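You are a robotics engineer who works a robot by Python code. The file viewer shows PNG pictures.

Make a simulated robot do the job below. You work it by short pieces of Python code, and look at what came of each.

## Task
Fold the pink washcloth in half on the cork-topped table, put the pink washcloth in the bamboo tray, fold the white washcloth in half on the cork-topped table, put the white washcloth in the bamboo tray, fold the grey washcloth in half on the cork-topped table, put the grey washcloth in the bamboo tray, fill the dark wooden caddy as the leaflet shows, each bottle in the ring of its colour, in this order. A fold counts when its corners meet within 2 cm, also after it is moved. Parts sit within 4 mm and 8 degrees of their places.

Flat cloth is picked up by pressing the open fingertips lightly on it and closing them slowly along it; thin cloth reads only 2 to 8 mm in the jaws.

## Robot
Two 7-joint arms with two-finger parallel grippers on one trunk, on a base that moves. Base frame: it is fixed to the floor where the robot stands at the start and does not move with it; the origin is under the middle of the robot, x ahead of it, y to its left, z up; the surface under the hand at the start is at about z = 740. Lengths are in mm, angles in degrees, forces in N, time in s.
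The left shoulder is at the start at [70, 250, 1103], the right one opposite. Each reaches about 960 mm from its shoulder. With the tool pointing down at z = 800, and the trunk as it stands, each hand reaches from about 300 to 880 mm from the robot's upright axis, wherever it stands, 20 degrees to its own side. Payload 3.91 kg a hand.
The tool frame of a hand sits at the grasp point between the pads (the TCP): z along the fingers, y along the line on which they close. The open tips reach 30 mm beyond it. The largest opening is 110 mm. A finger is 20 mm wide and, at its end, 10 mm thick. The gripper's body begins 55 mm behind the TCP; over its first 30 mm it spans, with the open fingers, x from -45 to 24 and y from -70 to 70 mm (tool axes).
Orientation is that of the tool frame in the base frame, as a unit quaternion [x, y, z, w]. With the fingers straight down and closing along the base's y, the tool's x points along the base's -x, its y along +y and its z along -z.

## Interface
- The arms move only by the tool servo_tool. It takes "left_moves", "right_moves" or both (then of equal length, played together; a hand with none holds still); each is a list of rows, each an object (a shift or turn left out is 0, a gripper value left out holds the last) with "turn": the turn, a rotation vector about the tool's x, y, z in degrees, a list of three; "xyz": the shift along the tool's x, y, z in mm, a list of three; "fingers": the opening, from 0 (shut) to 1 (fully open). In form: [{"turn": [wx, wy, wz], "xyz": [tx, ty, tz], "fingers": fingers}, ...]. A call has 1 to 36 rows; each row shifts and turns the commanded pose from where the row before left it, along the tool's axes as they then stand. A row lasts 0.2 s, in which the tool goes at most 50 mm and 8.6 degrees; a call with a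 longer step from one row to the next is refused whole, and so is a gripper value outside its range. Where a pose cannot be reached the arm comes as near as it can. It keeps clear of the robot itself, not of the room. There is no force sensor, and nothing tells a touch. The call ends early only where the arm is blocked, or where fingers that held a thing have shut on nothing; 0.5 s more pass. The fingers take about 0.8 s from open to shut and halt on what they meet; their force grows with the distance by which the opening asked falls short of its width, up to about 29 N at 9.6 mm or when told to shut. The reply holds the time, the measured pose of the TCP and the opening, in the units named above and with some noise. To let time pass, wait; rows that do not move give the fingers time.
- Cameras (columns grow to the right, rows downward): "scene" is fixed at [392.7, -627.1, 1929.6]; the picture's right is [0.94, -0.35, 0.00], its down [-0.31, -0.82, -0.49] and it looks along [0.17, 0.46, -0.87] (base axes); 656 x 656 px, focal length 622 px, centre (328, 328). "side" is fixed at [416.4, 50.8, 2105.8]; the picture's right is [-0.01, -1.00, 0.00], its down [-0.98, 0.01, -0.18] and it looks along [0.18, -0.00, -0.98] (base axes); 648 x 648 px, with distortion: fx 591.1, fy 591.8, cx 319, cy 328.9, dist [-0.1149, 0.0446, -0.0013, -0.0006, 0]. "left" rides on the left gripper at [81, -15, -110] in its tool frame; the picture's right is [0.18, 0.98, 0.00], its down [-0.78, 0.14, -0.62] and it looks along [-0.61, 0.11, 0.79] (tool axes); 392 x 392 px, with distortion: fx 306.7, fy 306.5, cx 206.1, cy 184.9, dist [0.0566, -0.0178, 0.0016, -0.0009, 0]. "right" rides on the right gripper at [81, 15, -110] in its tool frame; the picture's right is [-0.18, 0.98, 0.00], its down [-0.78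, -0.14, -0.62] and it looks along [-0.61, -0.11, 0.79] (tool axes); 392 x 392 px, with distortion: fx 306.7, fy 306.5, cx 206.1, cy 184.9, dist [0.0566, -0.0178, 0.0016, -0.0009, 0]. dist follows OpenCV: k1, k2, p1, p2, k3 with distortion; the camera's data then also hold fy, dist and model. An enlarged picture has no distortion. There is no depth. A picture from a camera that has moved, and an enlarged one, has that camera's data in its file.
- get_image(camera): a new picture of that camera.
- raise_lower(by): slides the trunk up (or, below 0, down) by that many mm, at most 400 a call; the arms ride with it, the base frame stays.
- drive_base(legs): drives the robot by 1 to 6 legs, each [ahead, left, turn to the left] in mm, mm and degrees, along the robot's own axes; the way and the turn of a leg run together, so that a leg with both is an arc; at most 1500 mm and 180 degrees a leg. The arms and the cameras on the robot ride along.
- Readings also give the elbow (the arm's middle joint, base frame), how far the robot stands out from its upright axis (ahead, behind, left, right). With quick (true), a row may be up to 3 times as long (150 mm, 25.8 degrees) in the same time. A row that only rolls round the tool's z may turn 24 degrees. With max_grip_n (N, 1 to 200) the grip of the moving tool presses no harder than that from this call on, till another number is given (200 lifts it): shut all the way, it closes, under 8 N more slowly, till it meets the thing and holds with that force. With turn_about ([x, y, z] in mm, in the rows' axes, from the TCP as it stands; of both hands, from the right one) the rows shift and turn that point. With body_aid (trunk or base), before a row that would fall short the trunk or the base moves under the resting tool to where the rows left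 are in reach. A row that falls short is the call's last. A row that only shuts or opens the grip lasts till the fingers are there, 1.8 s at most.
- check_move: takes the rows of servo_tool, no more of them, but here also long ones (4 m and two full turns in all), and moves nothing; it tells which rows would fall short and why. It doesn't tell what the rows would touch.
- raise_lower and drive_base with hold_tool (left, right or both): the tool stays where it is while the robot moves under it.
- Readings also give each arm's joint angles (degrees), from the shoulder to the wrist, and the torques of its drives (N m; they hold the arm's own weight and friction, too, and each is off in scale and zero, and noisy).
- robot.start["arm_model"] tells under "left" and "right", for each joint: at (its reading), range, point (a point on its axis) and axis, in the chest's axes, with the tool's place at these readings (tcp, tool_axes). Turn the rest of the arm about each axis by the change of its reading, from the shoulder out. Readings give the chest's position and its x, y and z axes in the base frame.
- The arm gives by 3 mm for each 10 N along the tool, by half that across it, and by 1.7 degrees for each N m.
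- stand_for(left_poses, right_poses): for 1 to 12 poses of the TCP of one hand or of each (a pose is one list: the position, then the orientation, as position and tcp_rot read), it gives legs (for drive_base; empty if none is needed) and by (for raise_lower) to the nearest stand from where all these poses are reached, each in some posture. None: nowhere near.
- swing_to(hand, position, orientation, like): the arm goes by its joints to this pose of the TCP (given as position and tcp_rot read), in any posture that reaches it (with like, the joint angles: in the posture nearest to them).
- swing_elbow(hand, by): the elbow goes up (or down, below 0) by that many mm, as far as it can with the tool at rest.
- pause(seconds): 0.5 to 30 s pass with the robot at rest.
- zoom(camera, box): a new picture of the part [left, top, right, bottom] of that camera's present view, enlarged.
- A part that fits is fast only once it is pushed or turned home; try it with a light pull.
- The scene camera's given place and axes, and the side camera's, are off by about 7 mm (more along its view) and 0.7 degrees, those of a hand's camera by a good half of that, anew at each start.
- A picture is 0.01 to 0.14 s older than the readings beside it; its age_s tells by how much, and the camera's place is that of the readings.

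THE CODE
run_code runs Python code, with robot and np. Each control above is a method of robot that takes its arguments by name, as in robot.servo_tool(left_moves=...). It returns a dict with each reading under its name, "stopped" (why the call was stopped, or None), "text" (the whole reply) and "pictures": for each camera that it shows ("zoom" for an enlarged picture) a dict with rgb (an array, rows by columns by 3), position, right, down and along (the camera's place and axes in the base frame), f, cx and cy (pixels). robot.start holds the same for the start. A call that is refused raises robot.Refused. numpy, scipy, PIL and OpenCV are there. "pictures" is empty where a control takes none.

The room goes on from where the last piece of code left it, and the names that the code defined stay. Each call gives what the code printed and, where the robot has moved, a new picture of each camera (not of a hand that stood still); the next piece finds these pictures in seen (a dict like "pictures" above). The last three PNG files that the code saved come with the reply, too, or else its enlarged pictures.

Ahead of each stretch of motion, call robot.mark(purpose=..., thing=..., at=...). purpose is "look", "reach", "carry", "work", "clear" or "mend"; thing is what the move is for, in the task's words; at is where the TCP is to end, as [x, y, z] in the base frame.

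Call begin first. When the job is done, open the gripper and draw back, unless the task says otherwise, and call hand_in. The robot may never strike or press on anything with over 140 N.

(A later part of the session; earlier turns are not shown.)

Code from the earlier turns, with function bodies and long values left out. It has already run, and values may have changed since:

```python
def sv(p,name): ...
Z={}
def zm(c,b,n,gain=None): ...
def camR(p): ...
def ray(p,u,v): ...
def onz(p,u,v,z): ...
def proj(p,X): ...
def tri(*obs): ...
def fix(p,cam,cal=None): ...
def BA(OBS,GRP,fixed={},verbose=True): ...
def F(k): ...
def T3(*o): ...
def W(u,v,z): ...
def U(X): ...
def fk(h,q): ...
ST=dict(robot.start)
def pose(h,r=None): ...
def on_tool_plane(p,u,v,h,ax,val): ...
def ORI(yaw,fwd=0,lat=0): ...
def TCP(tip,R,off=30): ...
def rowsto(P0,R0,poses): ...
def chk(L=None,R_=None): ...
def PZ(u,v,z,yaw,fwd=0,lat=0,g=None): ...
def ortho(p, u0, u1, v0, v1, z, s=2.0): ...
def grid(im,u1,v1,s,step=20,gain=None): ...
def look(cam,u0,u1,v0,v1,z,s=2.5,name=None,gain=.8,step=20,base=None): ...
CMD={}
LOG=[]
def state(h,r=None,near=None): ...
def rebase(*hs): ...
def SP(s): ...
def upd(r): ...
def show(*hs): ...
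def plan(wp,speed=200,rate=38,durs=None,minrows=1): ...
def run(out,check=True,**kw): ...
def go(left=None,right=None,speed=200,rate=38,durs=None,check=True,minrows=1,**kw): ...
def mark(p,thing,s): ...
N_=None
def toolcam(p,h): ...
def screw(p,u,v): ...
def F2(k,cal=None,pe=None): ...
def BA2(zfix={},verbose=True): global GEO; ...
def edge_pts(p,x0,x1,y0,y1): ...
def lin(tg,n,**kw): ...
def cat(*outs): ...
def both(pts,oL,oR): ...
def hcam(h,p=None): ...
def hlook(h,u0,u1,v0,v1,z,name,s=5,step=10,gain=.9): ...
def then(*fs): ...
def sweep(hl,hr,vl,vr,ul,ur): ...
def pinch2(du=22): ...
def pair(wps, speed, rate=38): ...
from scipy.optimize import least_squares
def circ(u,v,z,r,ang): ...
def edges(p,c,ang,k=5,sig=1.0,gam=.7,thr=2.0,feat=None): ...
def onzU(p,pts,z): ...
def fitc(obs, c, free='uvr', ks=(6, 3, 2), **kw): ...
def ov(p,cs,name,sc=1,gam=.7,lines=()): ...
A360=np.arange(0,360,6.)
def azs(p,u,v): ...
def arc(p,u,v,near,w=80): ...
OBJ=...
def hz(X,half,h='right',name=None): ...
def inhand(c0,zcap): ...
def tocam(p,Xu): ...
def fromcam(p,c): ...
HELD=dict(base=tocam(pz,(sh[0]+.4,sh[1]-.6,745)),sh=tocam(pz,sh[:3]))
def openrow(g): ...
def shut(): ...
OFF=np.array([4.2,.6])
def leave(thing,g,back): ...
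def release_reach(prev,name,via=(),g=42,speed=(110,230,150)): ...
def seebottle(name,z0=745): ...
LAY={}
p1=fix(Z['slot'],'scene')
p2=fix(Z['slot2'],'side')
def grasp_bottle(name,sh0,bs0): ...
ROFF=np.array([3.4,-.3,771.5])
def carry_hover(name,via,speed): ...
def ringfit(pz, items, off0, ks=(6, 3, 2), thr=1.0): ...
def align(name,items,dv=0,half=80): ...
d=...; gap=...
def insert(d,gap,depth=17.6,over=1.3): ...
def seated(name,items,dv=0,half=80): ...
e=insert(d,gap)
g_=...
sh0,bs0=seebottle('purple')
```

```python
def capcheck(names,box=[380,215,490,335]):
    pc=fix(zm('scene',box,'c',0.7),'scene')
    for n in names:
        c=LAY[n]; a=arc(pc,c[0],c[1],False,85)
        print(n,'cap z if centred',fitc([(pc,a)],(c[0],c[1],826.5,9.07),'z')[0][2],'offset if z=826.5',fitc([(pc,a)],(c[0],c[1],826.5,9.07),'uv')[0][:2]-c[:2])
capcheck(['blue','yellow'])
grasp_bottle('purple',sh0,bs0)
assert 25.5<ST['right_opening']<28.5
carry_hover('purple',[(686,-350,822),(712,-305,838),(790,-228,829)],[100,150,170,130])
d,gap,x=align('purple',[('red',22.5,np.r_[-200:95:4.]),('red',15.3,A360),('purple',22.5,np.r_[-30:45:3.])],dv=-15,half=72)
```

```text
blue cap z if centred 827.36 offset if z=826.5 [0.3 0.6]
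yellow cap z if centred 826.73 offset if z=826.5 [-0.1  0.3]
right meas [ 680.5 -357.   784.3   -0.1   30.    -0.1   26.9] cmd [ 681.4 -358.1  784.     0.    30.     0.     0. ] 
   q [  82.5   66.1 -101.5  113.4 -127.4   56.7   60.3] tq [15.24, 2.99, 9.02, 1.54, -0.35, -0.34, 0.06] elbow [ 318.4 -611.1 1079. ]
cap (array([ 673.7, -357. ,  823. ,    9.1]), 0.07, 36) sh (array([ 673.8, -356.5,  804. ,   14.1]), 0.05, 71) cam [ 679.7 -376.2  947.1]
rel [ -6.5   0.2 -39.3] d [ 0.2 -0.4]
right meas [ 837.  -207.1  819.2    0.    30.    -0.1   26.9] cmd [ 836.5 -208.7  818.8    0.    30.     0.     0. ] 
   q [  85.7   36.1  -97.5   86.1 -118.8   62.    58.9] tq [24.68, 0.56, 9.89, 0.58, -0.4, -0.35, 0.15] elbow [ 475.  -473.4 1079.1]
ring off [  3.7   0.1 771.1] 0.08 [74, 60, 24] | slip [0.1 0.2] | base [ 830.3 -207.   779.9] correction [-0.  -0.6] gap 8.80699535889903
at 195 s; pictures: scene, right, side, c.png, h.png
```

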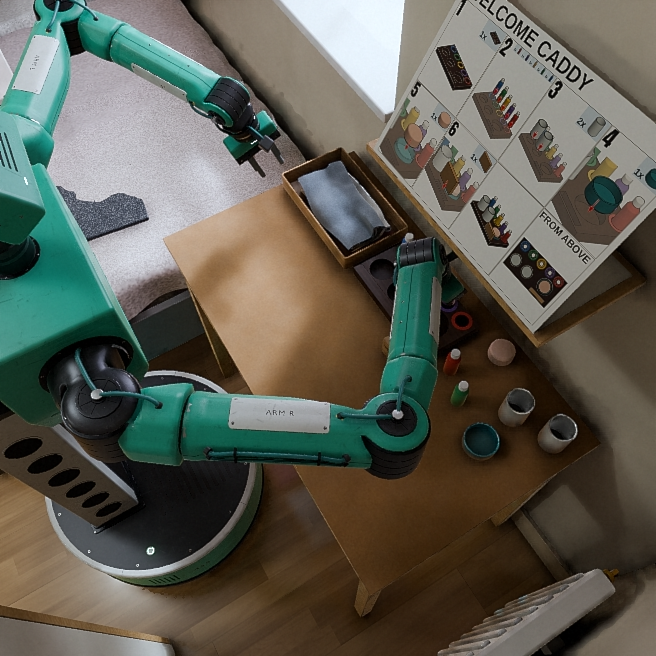

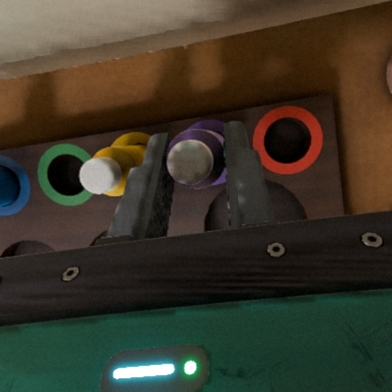

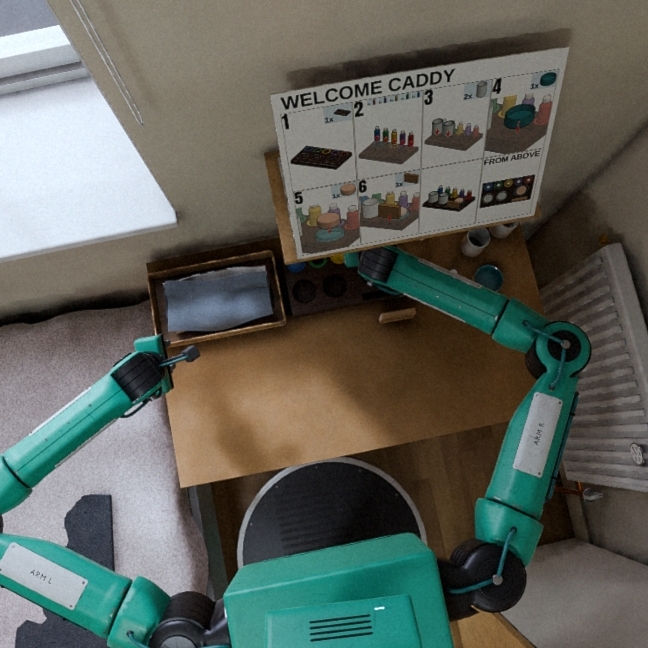

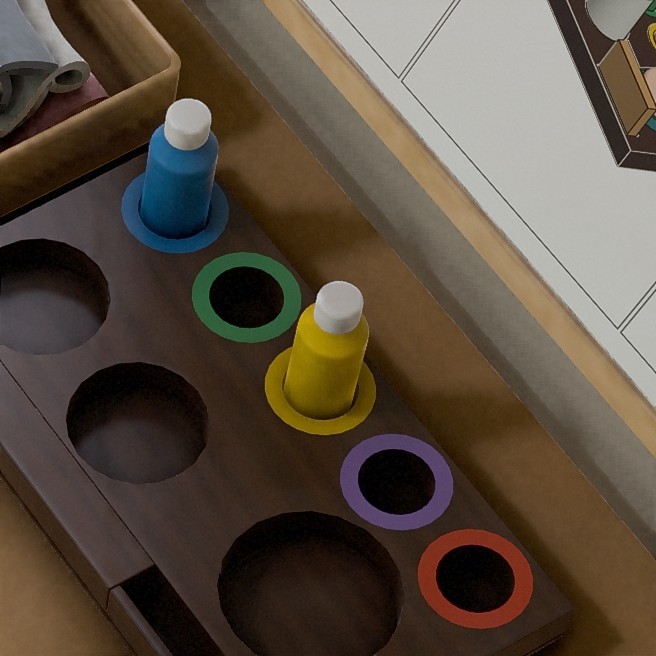

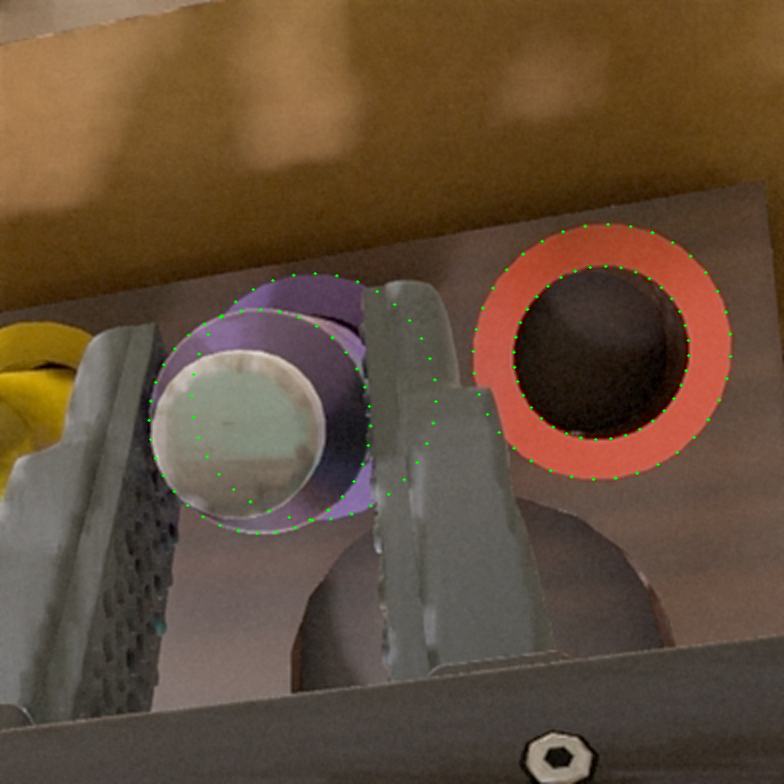

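```python
e=insert(d+[.2,0],gap,depth=17.0,over=1.0)
g_=seated('purple',[('red',22.5,np.r_[-200:80:4.]),('red',15.3,A360),('purple',22.5,np.r_[-30:45:3.])],dv=-15,half=70)
assert abs(e)<2.5 and g_<-15.5
release_reach('purple','red',via=[(752,-285,850)],g=37,speed=(110,190,130))
show('right'); sh0,bs0=seebottle('red')
capcheck(['blue','yellow','purple'])
```

```text
right meas [ 837.1 -207.9  793.7   -0.1   30.    -0.1   26.9] cmd [ 836.7 -209.3  792.     0.    30.     0.     0. ] 
   q [  83.5   35.7  -97.9   84.9 -120.8   60.2   59.6] tq [22.57, 1.46, 9.61, 1.09, -0.3, -0.44, 0.24] elbow [ 475.4 -471.5 1066. ]
above expected seat 0.3
ring off [  4.2   0.4 771.3] 0.08 [70, 59, 25] | slip [ 0.3 -0.1] | base [ 830.7 -207.8  754.3] correction [0.1 0.5] gap -16.975590378242032
right meas [ 727.  -332.   835.4    0.2   30.1   -0.1   47.6] cmd [ 727.7 -333.   835.     0.    30.     0.    48. ] 
   q [  87.1   60.1  -98.4  108.3 -120.5   61.6   57. ] tq [17.52, 0.62, 10.26, 0.65, -0.42, -0.22, 0.18] elbow [ 356.5 -591.2 1092.8]
red cap (array([ 749.8, -332.2,  823. ,    8.6]), 0.02, 4) sh (array([ 749.5, -332.4,  804. ,   13.8]), 0.03, 11) base (array([ 750. , -332.8,  745. ,   14. ]), 0.12, 11) off [4.  1.2]
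blue cap z if centred 827.36 offset if z=826.5 [0.3 0.6]
yellow cap z if centred 826.74 offset if z=826.5 [-0.1  0.3]
purple cap z if centred 827.74 offset if z=826.5 [1. 0.]
at 200 s; pictures: scene, right, side, h.png, c.png
```

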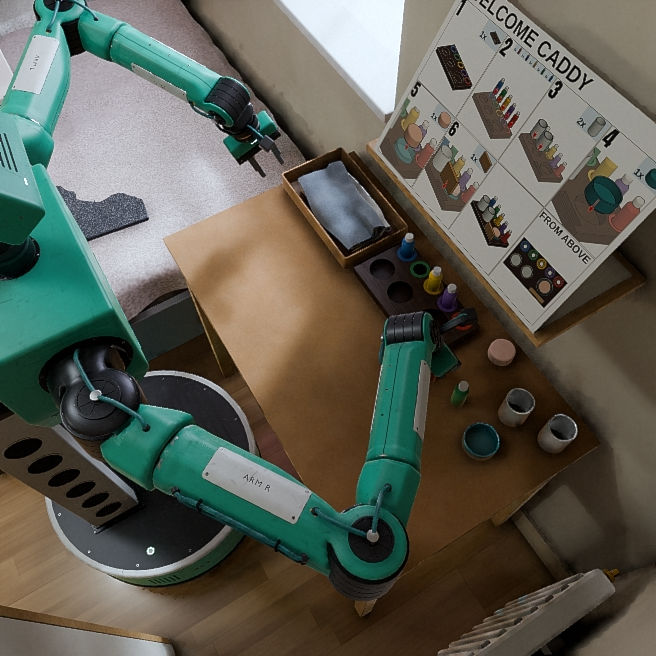

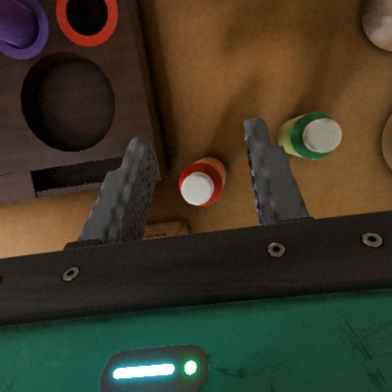

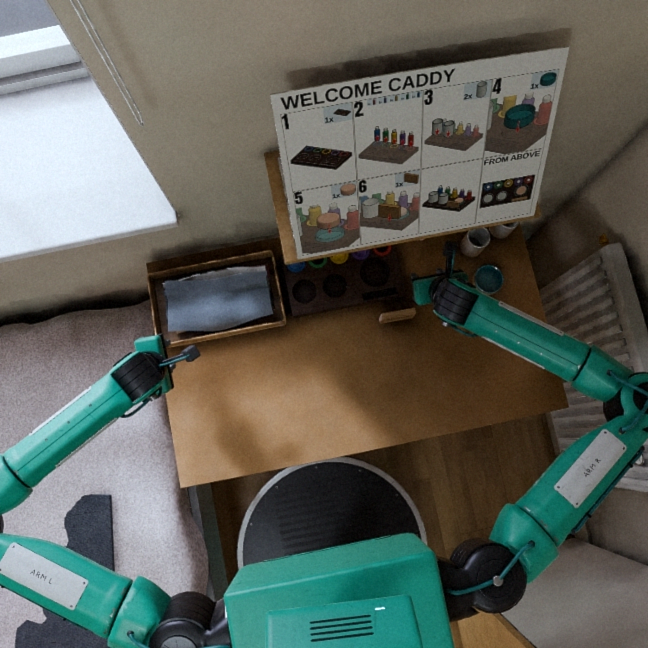

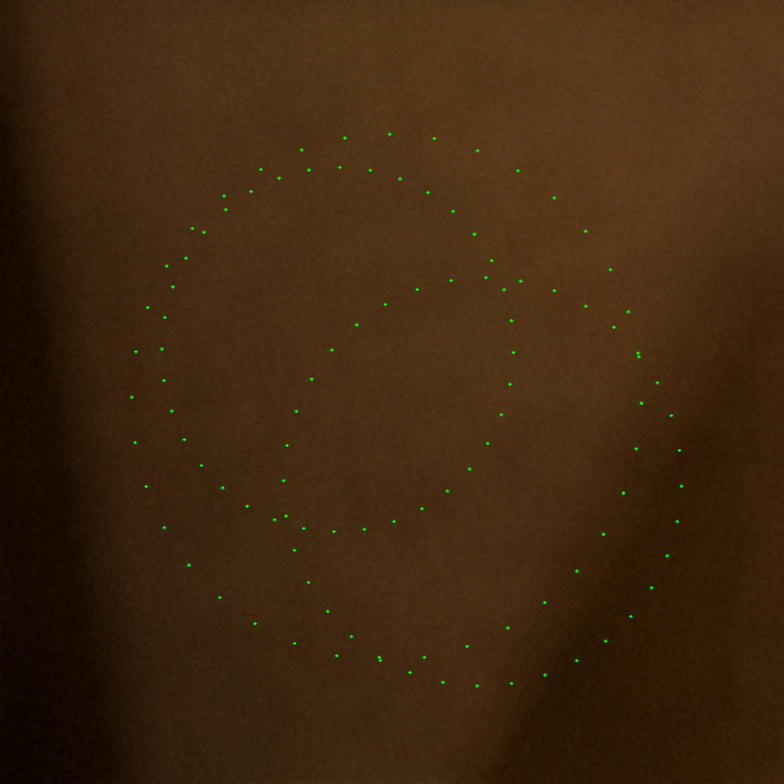

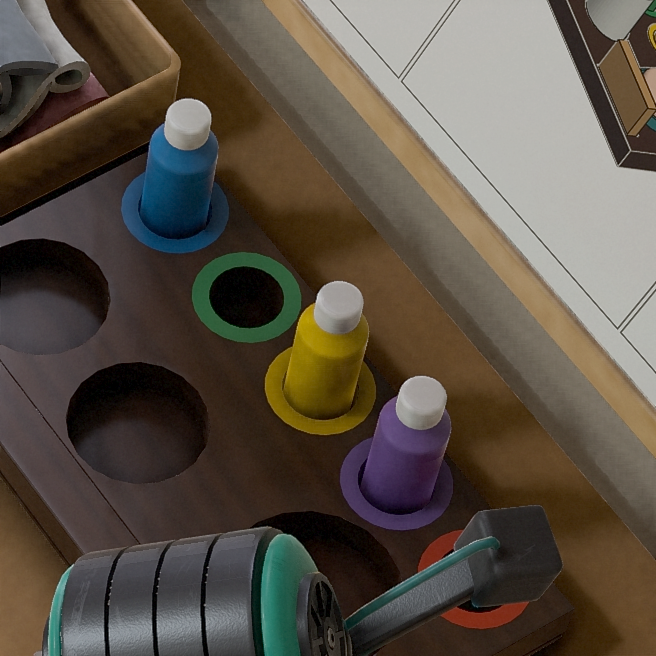

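```python
ph=hcam('right'); print('cam',U(ph['position']))
print('red cap',U(onz(ph,197,189,823)),'green cap',U(onz(ph,322,135,823)),'red ring',U(onz(ph,87,12,771)),'dish hole',U(onz(ph,69,102,771)))
ov(ph,[(749.7,-333,745,14),(749.7,-333,823,9),(721.5,-397.5,823,9),(721.5,-397.5,745,14),(830.4,-259.7,771,22.5),(772,-231,771,36.3)],'h',3,gam=.8)
zm('side',[385,240,475,330],'a',0.7)
zm('scene',[400,320,490,410],'b',0.7)
for l in LOG[-5:]: print(l['time_s'],state('right',l),l['stopped'])
```

```text
cam [ 725.7 -350.5  998.1]
red cap [ 701.5 -325.   823. ] green cap [ 721.4 -397.4  823. ] red ring [ 830.1 -260.2  771. ] dish hole [ 772.4 -233.   771. ]
192.5 [ 680.5 -357.   784.3   -0.1   30.    -0.1   26.9] None
195.2 [ 837.  -207.1  819.2    0.    30.    -0.1   26.9] None
196.5 [ 837.1 -207.9  793.7   -0.1   30.    -0.1   26.9] None
197.1 [ 836.8 -207.9  792.3    0.1   30.    -0.2   36.8] None
199.3 [ 727.  -332.   835.4    0.2   30.1   -0.1   47.6] None
at 200 s; pictures: h.png, a.png, b.png
```

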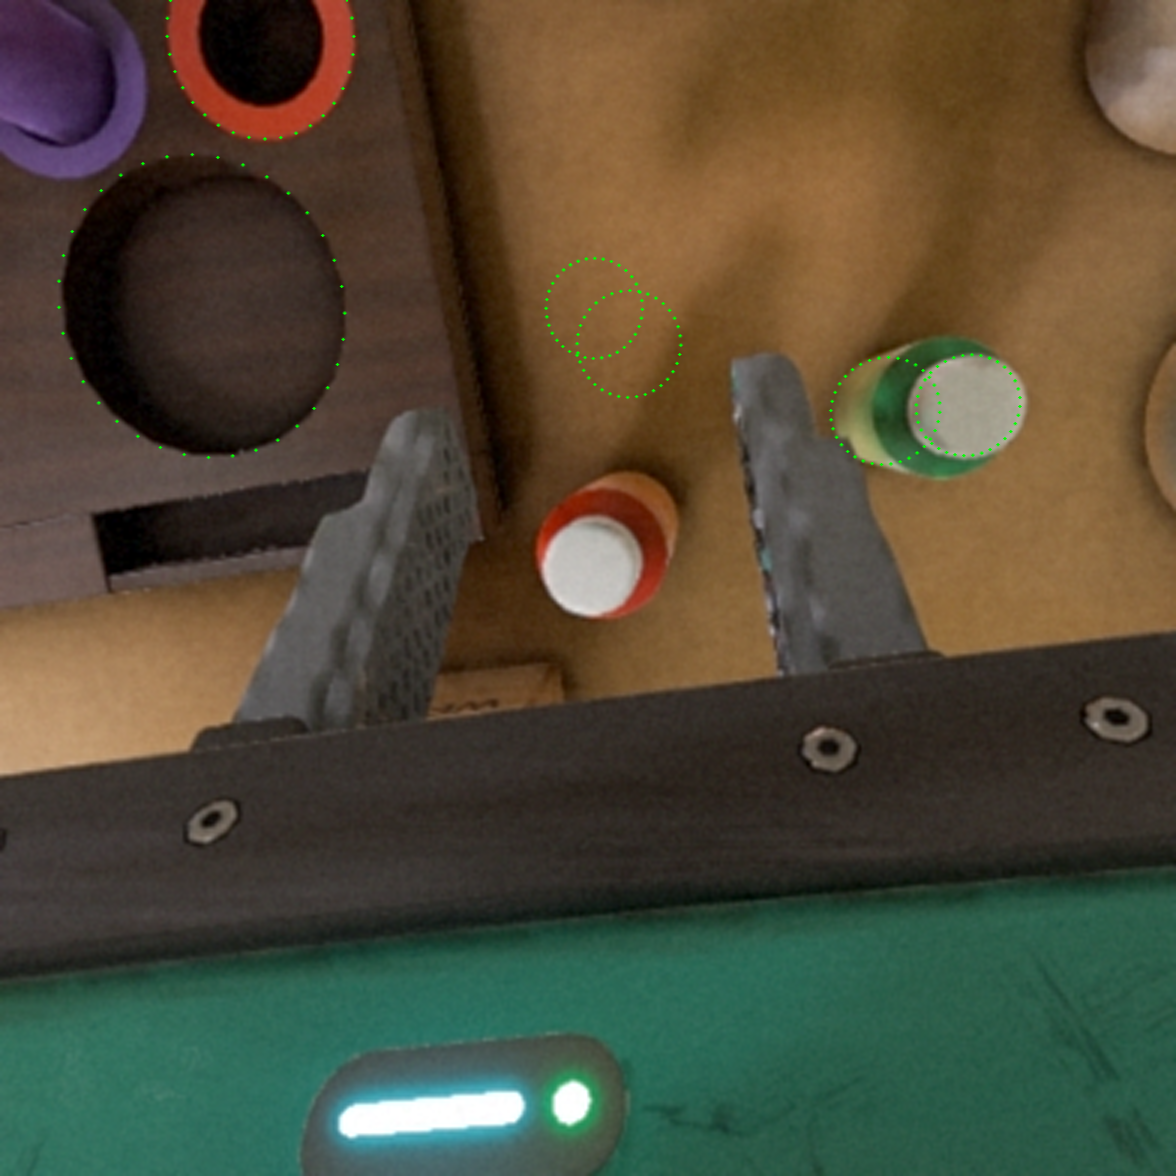

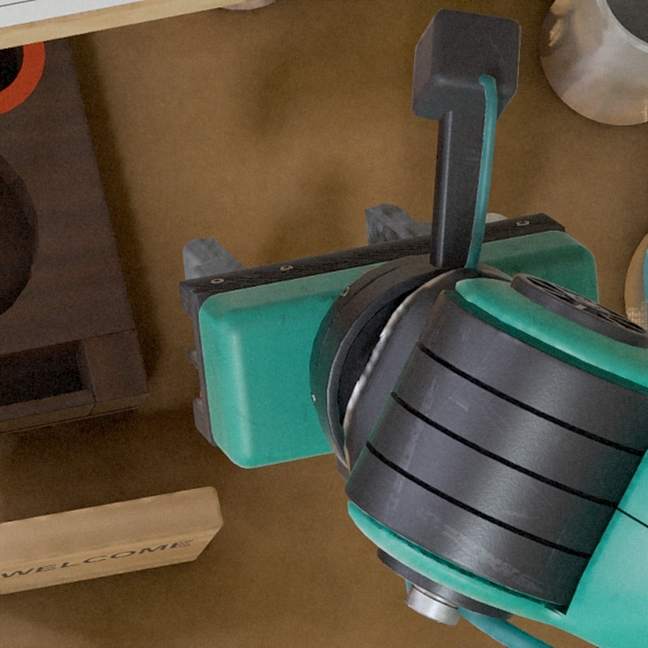

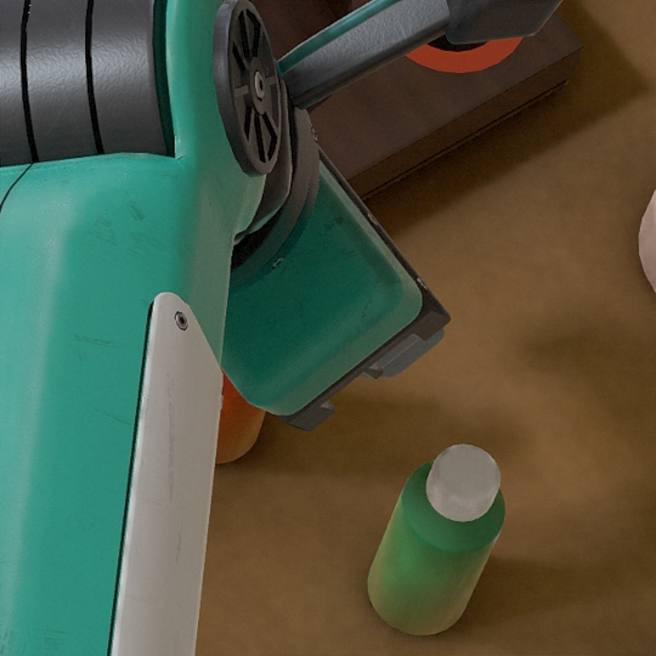

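```python
def seebottle(name,uv=None,z0=745):
    u,v=np.array(OBJ[name])+OFF if uv is None else uv
    pz=hz((u,v,805),21)
    cap=fitc([(pz,arc(pz,u,v,False,125))],(u,v,z0+78,9.07),'uvr',ks=(18,8,3,2))
    sh=fitc([(pz,arc(pz,u,v,True,125))],(cap[0][0],cap[0][1],z0+59,14),'uvr',ks=(6,3,2))
    bs=fitc([(pz,arc(pz,u,v,True,48))],(sh[0][0]+.3,sh[0][1]-.5,z0,14),'uv',ks=(5,3,2))
    print(name,'cap',cap,'sh',sh,'base',bs,'off',sh[0][:2]-OBJ[name]); ov(pz,[cap[0],sh[0],bs[0]],'h',2,gam=1)
    assert cap[2]>40 and sh[2]>35
    return sh[0],bs[0]
sh0,bs0=seebottle('red',(701.5,-325))
pp2=fix(zm('scene',[450,330,590,470],'parts2',0.7),'scene')
for nm,r_ in dict(t1=27.1,t2=27.1,dish=34.6,soap=27.1,green=14).items():
    u,v=OBJ[nm]; print(nm,fitc([(pp2,arc(pp2,u,v,True,85))],(u,v,741,r_),'uv',ks=(8,4,2)),OBJ[nm])
```

```text
red cap (array([ 701.3, -324.8,  823. ,    9.2]), 0.03, 61) sh (array([ 701.5, -325. ,  804. ,   14.1]), 0.03, 62) base (array([ 701.7, -325.5,  745. ,   14. ]), 0.03, 25) off [-44.    8.6]
t1 (array([ 793. , -478.9,  741. ,   27.1]), 0.01, 43) (793, -479)
t2 (array([ 825.8, -561.8,  741. ,   27.1]), 0.0, 43) (825.8, -561.8)
dish (array([ 700.1, -493.8,  741. ,   34.6]), 0.0, 43) (700.1, -493.8)
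soap (array([ 858.2, -360.1,  741. ,   27.1]), 0.01, 43) (858.2, -360.1)
green (array([ 717.1, -398.1,  741. ,   14. ]), 0.1, 34) (717.2, -398.1)
at 200 s; pictures: h.png, parts2.png
```

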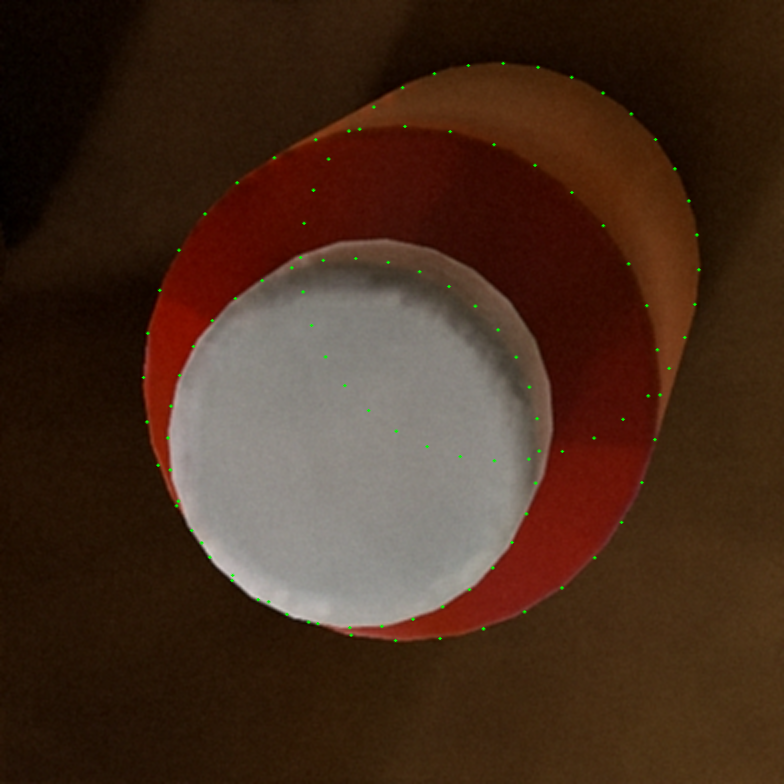

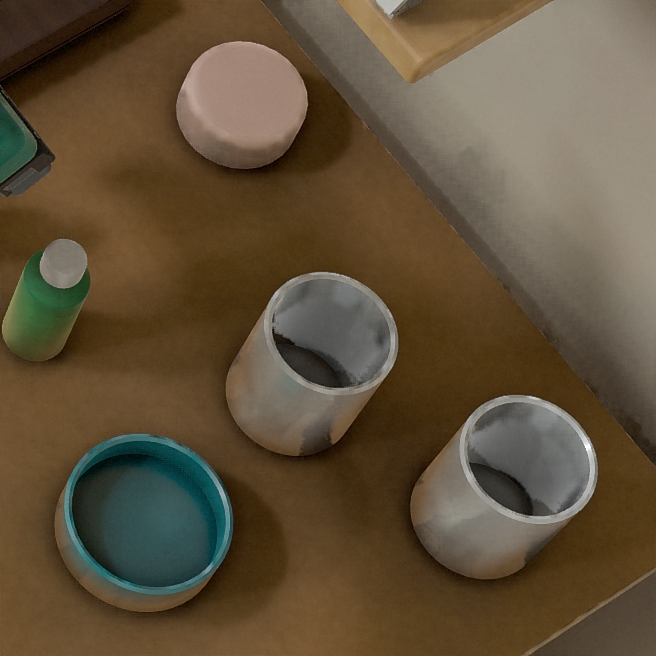

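```python
def ringfit(pz,items,off0,ks=(6,3,2),thr=1.,wz=1.0):
    x=np.array(off0,float)
    for k in ks:
        E=[(LAY[n][:2],r,edges(pz,(LAY[n][0]+x[0],LAY[n][1]+x[1],x[2],r),a,k,thr=thr)) for n,r,a in items]
        f=lambda y:np.concatenate([np.linalg.norm(onzU(pz,e,y[2])[:,:2]-c-y[:2],axis=1)-r for c,r,e in E if len(e)]+[np.full(4,.1*wz*(y[2]-off0[2]))])
        s=least_squares(f,x,loss='cauchy',f_scale=.15); x=s.x
    return x,round(float(np.median(abs(s.fun))),2),[len(e) for c,r,e in E]
ROFF=np.array([3.9,.1,771.2])
grasp_bottle('red',sh0,bs0)
assert 25.5<ST['right_opening']<28.5
carry_hover('red',[(716,-322,820),(775,-284,829)],[100,160,130])
RI=[('red',22.5,np.r_[-30:45:3.,180:205:3.]),('purple',22.5,np.r_[-15:50:3.]),('h3',36.3,np.r_[-65:-25:3.,35:90:3.])]
d,gap,x=align('red',RI,dv=20,half=65)
```

```text
right meas [ 708.9 -324.9  784.8    0.    30.     0.    26.7] cmd [ 708.7 -325.6  784.     0.    30.     0.     0. ] 
   q [  82.7   60.  -100.8  109.6 -126.7   58.1   62.1] tq [16.88, 1.6, 10.03, 1.68, -0.52, -0.2, 0.07] elbow [ 355.8 -589.8 1074.9]
cap (array([ 701.7, -324.4,  823. ,    9.3]), 0.05, 54) sh (array([ 702. , -324.3,  804. ,   14. ]), 0.07, 69) cam [ 708.  -344.4  947.5]
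rel [ -6.6   0.1 -39.8] d [ 0.2 -0.5]
right meas [ 837.7 -259.6  819.5   -0.1   30.     0.    26.7] cmd [ 837.2 -260.4  819.     0.    30.     0.     0. ] 
   q [  86.    41.4  -97.7   86.4 -116.8   59.4   54. ] tq [23.66, 0.0, 10.52, 0.76, -0.29, -0.35, 0.12] elbow [ 452.7 -503.7 1081.9]
ring off [  3.6   0.5 770.6] 0.08 [32, 22, 21] | slip [ 0.2 -0. ] | base [ 831.1 -259.6  779.8] correction [-0.8  0.3] gap 9.201595348216188
at 205 s; pictures: scene, right, side, h.png
```

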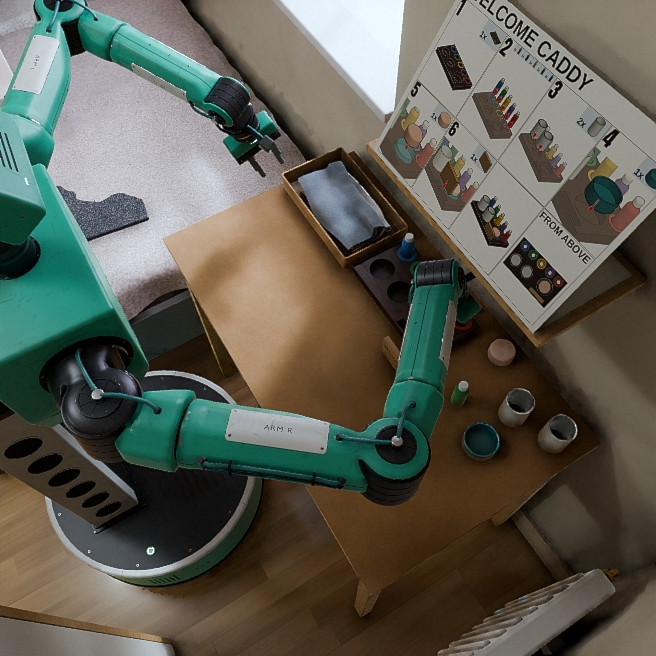

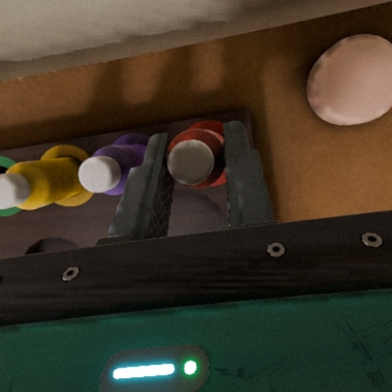

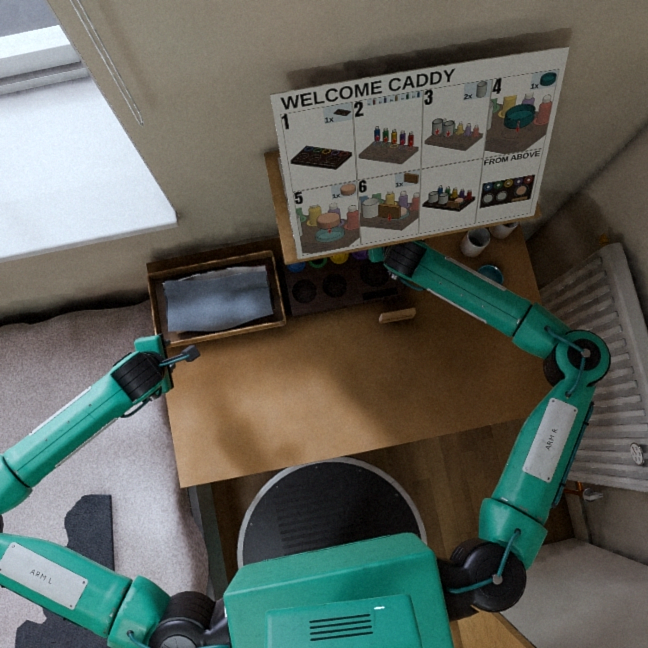

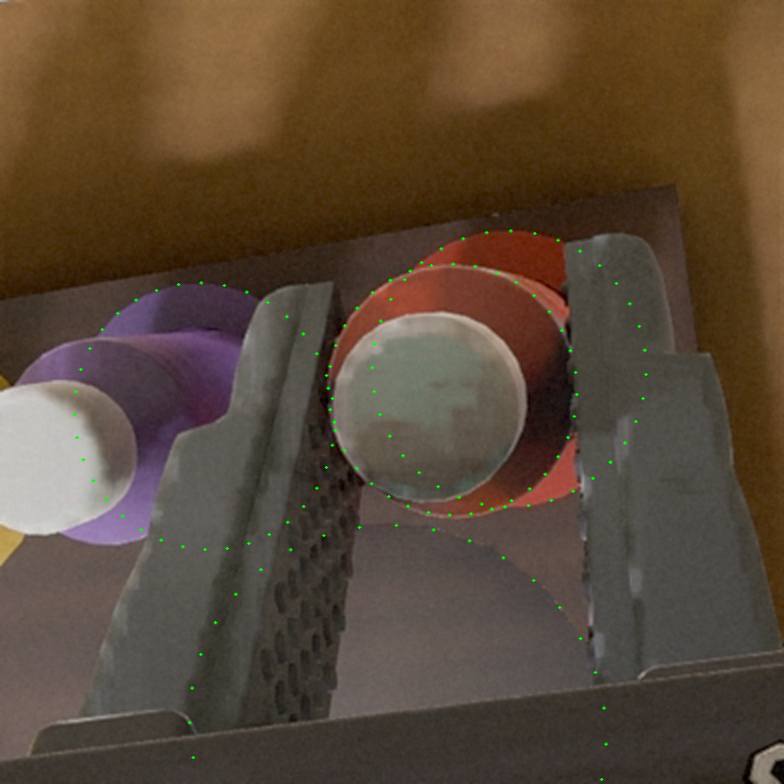

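```python
e=insert(d+[.1,-.1],gap,depth=16.8,over=1.0)
g_=seated('red',RI,dv=20,half=65)
assert abs(e)<2.5 and g_<-15.2
release_reach('red','green',via=[(715,-355,862)],g=37,speed=(110,200,130))
show('right')
capcheck(['blue','yellow','purple','red'],[380,215,500,335])
sh0,bs0=seebottle('green')
```

```text
right meas [ 836.7 -258.6  794.     0.1   30.2    0.1   26.7] cmd [ 836.5 -260.2  792.     0.    30.     0.     0. ] 
   q [  83.7   40.9  -98.2   85.5 -118.8   57.6   54.9] tq [21.91, 1.49, 9.05, 1.09, -0.26, -0.11, 0.06] elbow [ 454.5 -501.1 1069.1]
above expected seat 0.4
ring off [  3.6   0.4 770.4] 0.09 [34, 20, 22] | slip [ 0.3 -0. ] | base [ 830.3 -258.9  754. ] correction [-0.1 -0.6] gap -16.4517561503435
right meas [ 699.1 -396.8  835.5    0.1   30.2    0.1   47.6] cmd [ 699.4 -397.5  835.     0.    30.     0.    48. ] 
   q [  87.3   69.6  -98.9  110.5 -118.1   58.    49.8] tq [15.07, 1.86, 10.09, 0.89, -0.5, -0.25, 0.21] elbow [ 297.9 -621.7 1096.1]
blue cap z if centred 827.36 offset if z=826.5 [0.3 0.6]
yellow cap z if centred 826.74 offset if z=826.5 [-0.1  0.3]
purple cap z if centred 827.81 offset if z=826.5 [1.1 0. ]
red cap z if centred 828.77 offset if z=826.5 [0.9 1.2]
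green cap (array([ 720.7, -396.9,  823. ,    9.1]), 0.02, 61) sh (array([ 720.7, -397.1,  804. ,   13.9]), 0.07, 60) base (array([ 721. , -397.4,  745. ,   14. ]), 0.0, 25) off [3.5 1. ]
at 209 s; pictures: scene, right, side, c.png, h.png
```

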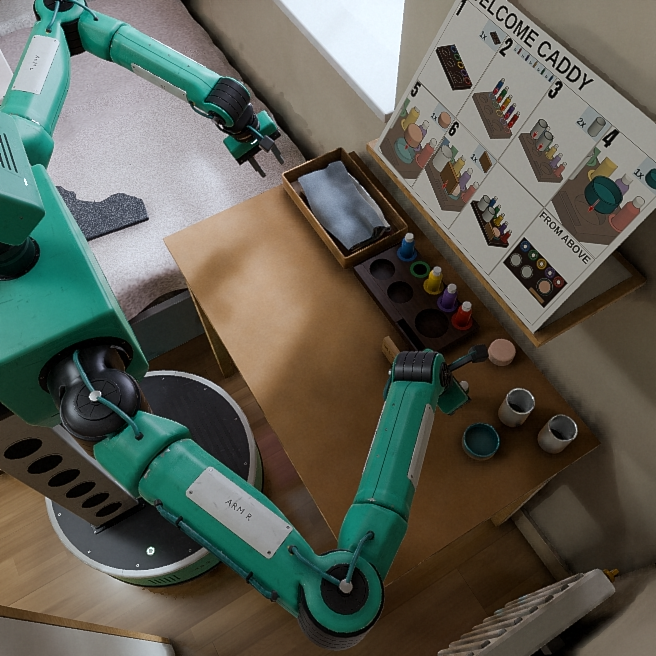

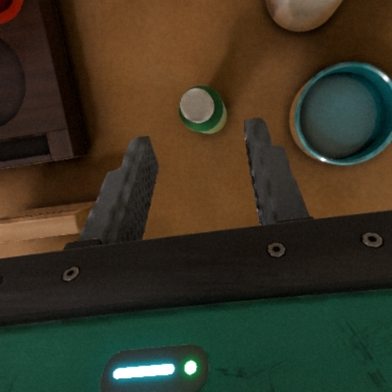

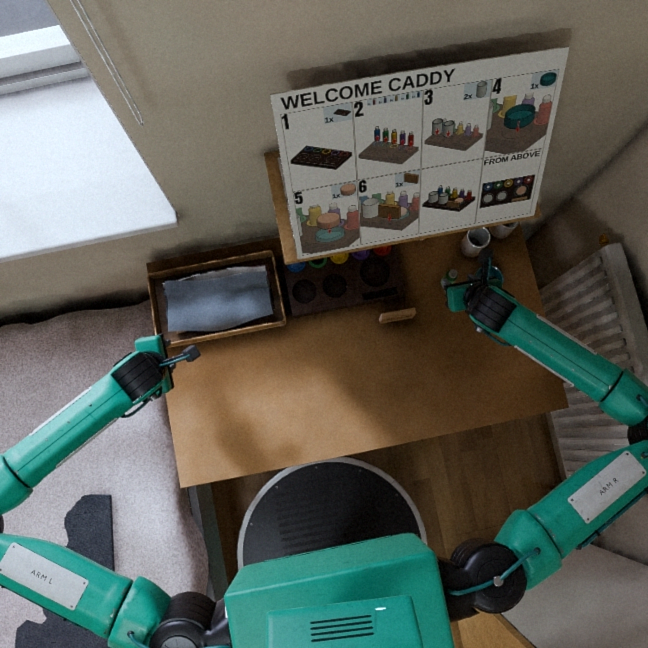

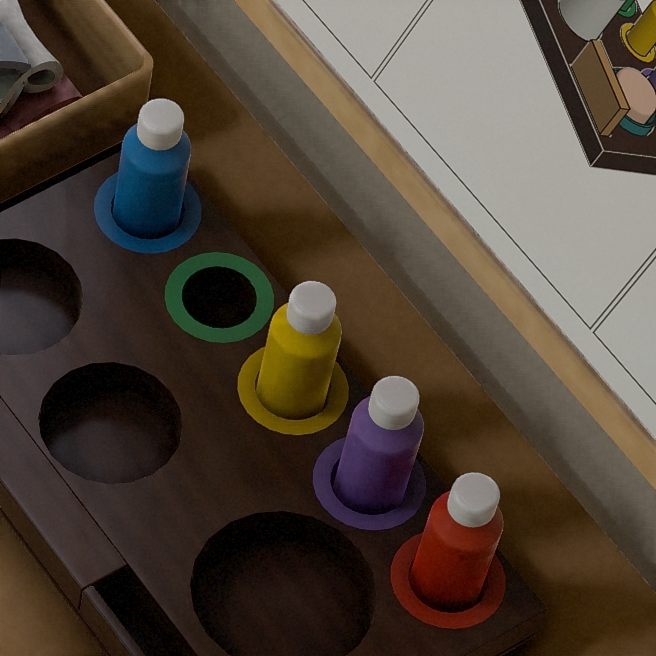

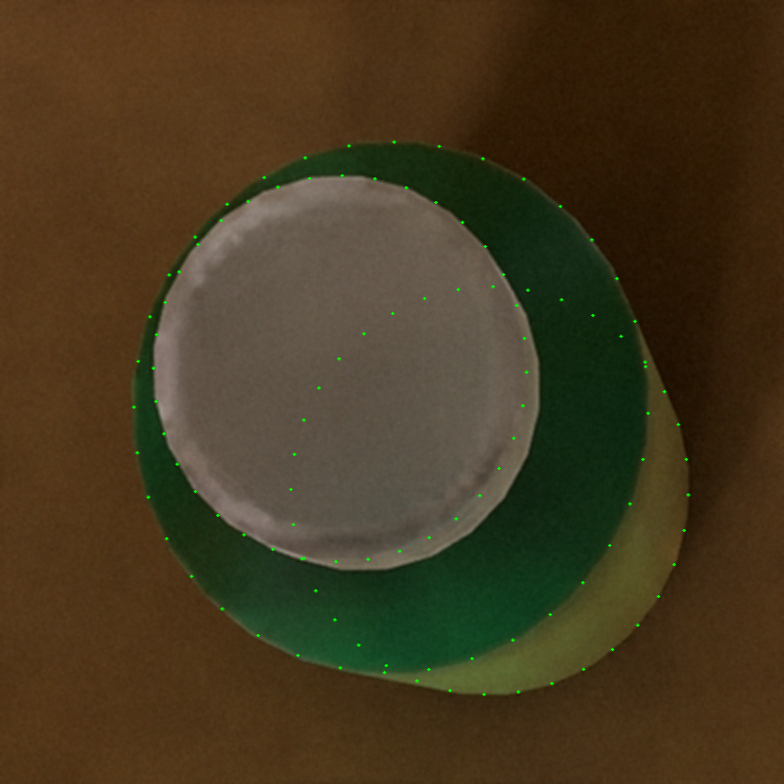

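```python
grasp_bottle('green',sh0,bs0)
assert 25.5<ST['right_opening']<28.5
ROFF=np.array([3.5,-.1,771.3])
carry_hover('green',[(733,-382,820),(755,-260,832),(775,-130,832),(800,-104.5,827)],[100,200,200,110,100])
RI=[('green',22.5,np.r_[-30:45:3.,180:205:3.]),('blue',22.5,np.r_[-15:50:3.]),('yellow',22.5,np.r_[-10:60:3.,130:190:3.]),('h2',28.9,np.r_[-60:-35:3.,35:60:3.])]
d,gap,x=align('green',RI,dv=-5,half=80)
```

```text
right meas [ 727.8 -396.4  784.6   -0.1   30.    -0.1   26.9] cmd [ 727.9 -397.8  784.     0.    30.     0.     0. ] 
   q [  82.2   64.8  -99.5  103.1 -120.9   52.9   50.2] tq [16.74, 2.13, 9.72, 1.06, -0.37, -0.27, 0.13] elbow [ 327.1 -606.7 1078. ]
cap (array([ 720.8, -396.9,  823. ,    9.2]), 0.06, 40) sh (array([ 721.3, -396. ,  804. ,   13.9]), 0.03, 70) cam [ 726.9 -415.6  947.1]
rel [ -6.2   0.1 -39.6] d [ 0.3 -0.3]
right meas [ 836.3 -103.2  819.2    0.1   30.2   -0.1   26.9] cmd [ 836.1 -104.1  818.9    0.    30.     0.     0. ] 
   q [  84.9   24.6  -96.6   82.2 -121.4   66.3   66.1] tq [26.16, 0.38, 10.54, 0.36, -0.55, -0.27, 0.15] elbow [ 511.3 -401.9 1072.9]
ring off [  3.4  -0.3 770. ] 0.1 [33, 22, 44, 14] | slip [0.3 0.2] | base [ 830.  -103.1  779.5] correction [-0.3 -0.4] gap 9.442577324267063
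at 216 s; pictures: scene, right, side, h.png
```

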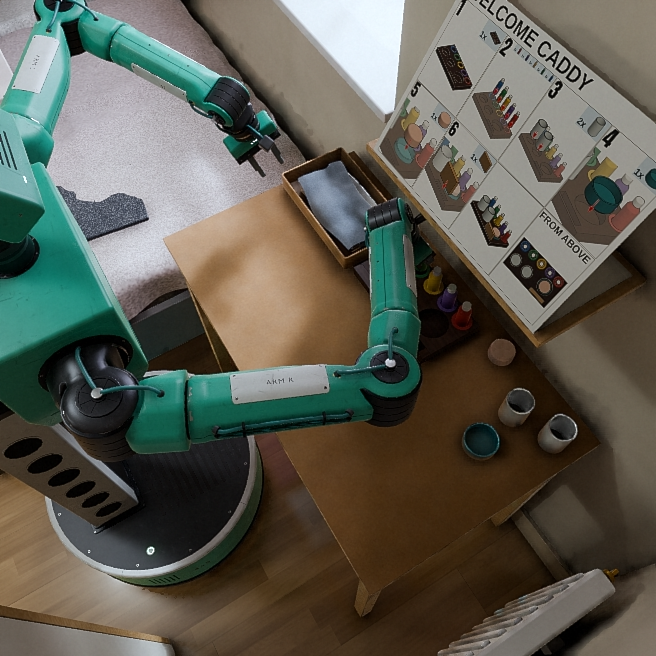

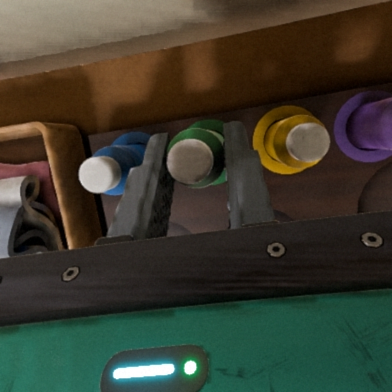

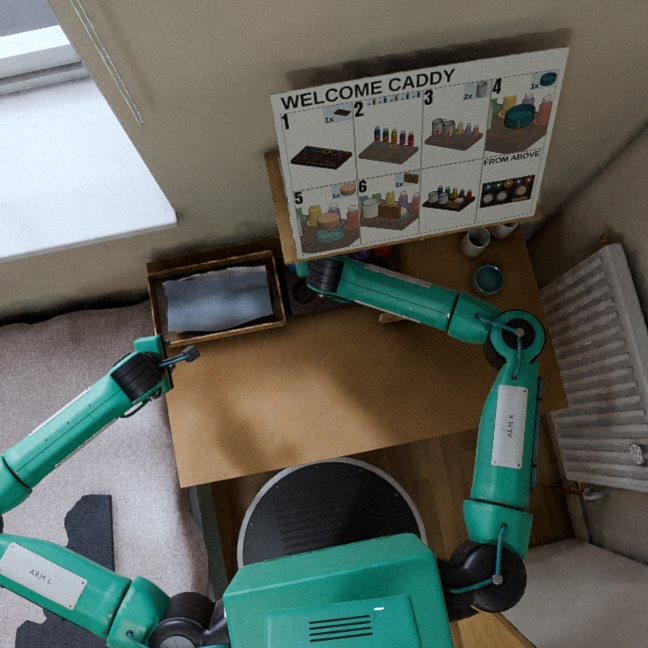

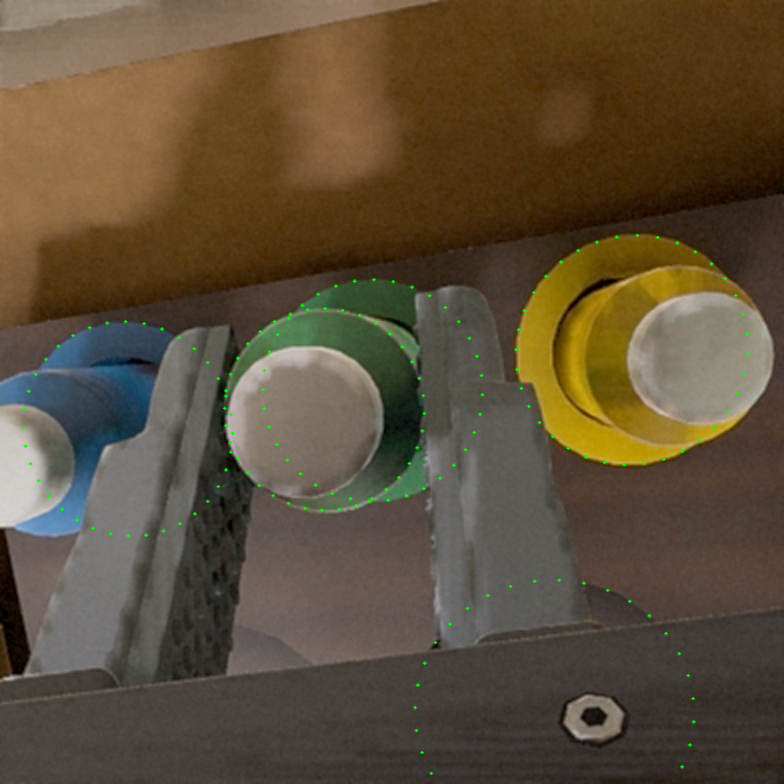

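```python
e=insert(d+[.1,0],gap,depth=16.4,over=1.0)
g_=seated('green',RI[:3],dv=-5,half=80)
assert abs(e)<2.5 and g_<-15
def release_to(prev,thing,g,wps,at,speed):
    mark('clear',prev,wps[0][:6]); run(openrow(g))
    mark('reach',thing,at); go(right=wps,speed=speed); show('right')
c=CMD['right']; u,v=np.array(OBJ['t1'])+[3.6,.8]
release_to('green bottle','tumbler',37,[(c[0]-44,c[1],842,0,30,0,N_),(762,-200,856,0,30,0,55),(757,-400,858,0,30,0,72),(u+7-29,v,848,0,30,0,72)],(u+7,v,797,0,30,0),[110,200,260,140])
capcheck(['blue','green','yellow','purple','red'],[380,215,500,335])
def seecyl(u,v,z0,hgt,r,half):
    pz=hz((u,v,z0+hgt-8),half)
    top=fitc([(pz,arc(pz,u,v,False,115))],(u,v,z0+hgt,r),'uvr',ks=(14,6,3,2))
    print('top',top,'cam',U(pz['position']))
    return pz,top[0]
pz,top=seecyl(u,v,745,71.5,27.1,38); ov(pz,[top,(top[0],top[1],745,27.1)],'h',2,gam=.8)
```

```text
right meas [ 835.9 -103.   793.7    0.1   30.2   -0.1   26.9] cmd [ 835.8 -104.5  792.1    0.    30.     0.     0. ] 
   q [  82.8   24.1  -97.3   81.2 -123.3   64.6   66.8] tq [24.95, 0.84, 9.44, 1.21, -0.32, -0.08, 0.06] elbow [ 510.6 -399.6 1059.8]
above expected seat 0.3
ring off [  3.6   0.2 770.7] 0.09 [33, 21, 44] | slip [0.4 0.1] | base [ 830.1 -102.8  754.2] correction [-0.1 -0.3] gap -16.499915500237307
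right meas [ 775.  -476.9  848.5    0.1   30.     0.3   71.8] cmd [ 774.6 -478.2  848.     0.    30.     0.    72. ] 
   q [  88.2   66.2  -97.    90.8 -105.5   54.2   30.1] tq [17.24, 0.38, 11.19, -0.03, -0.23, -0.63, 0.0] elbow [ 320.1 -611.6 1097.9]
blue cap z if centred 827.36 offset if z=826.5 [0.3 0.6]
green cap z if centred 827.93 offset if z=826.5 [0.7 0.8]
yellow cap z if centred 826.75 offset if z=826.5 [-0.1  0.3]
purple cap z if centred 827.78 offset if z=826.5 [1.1 0. ]
red cap z if centred 828.78 offset if z=826.5 [0.9 1.2]
top (array([ 797. , -477.4,  816.5,   27.5]), 0.0, 58) cam [ 774.1 -496.9 1010.9]
at 223 s; pictures: scene, right, side, c.png, h.png
```

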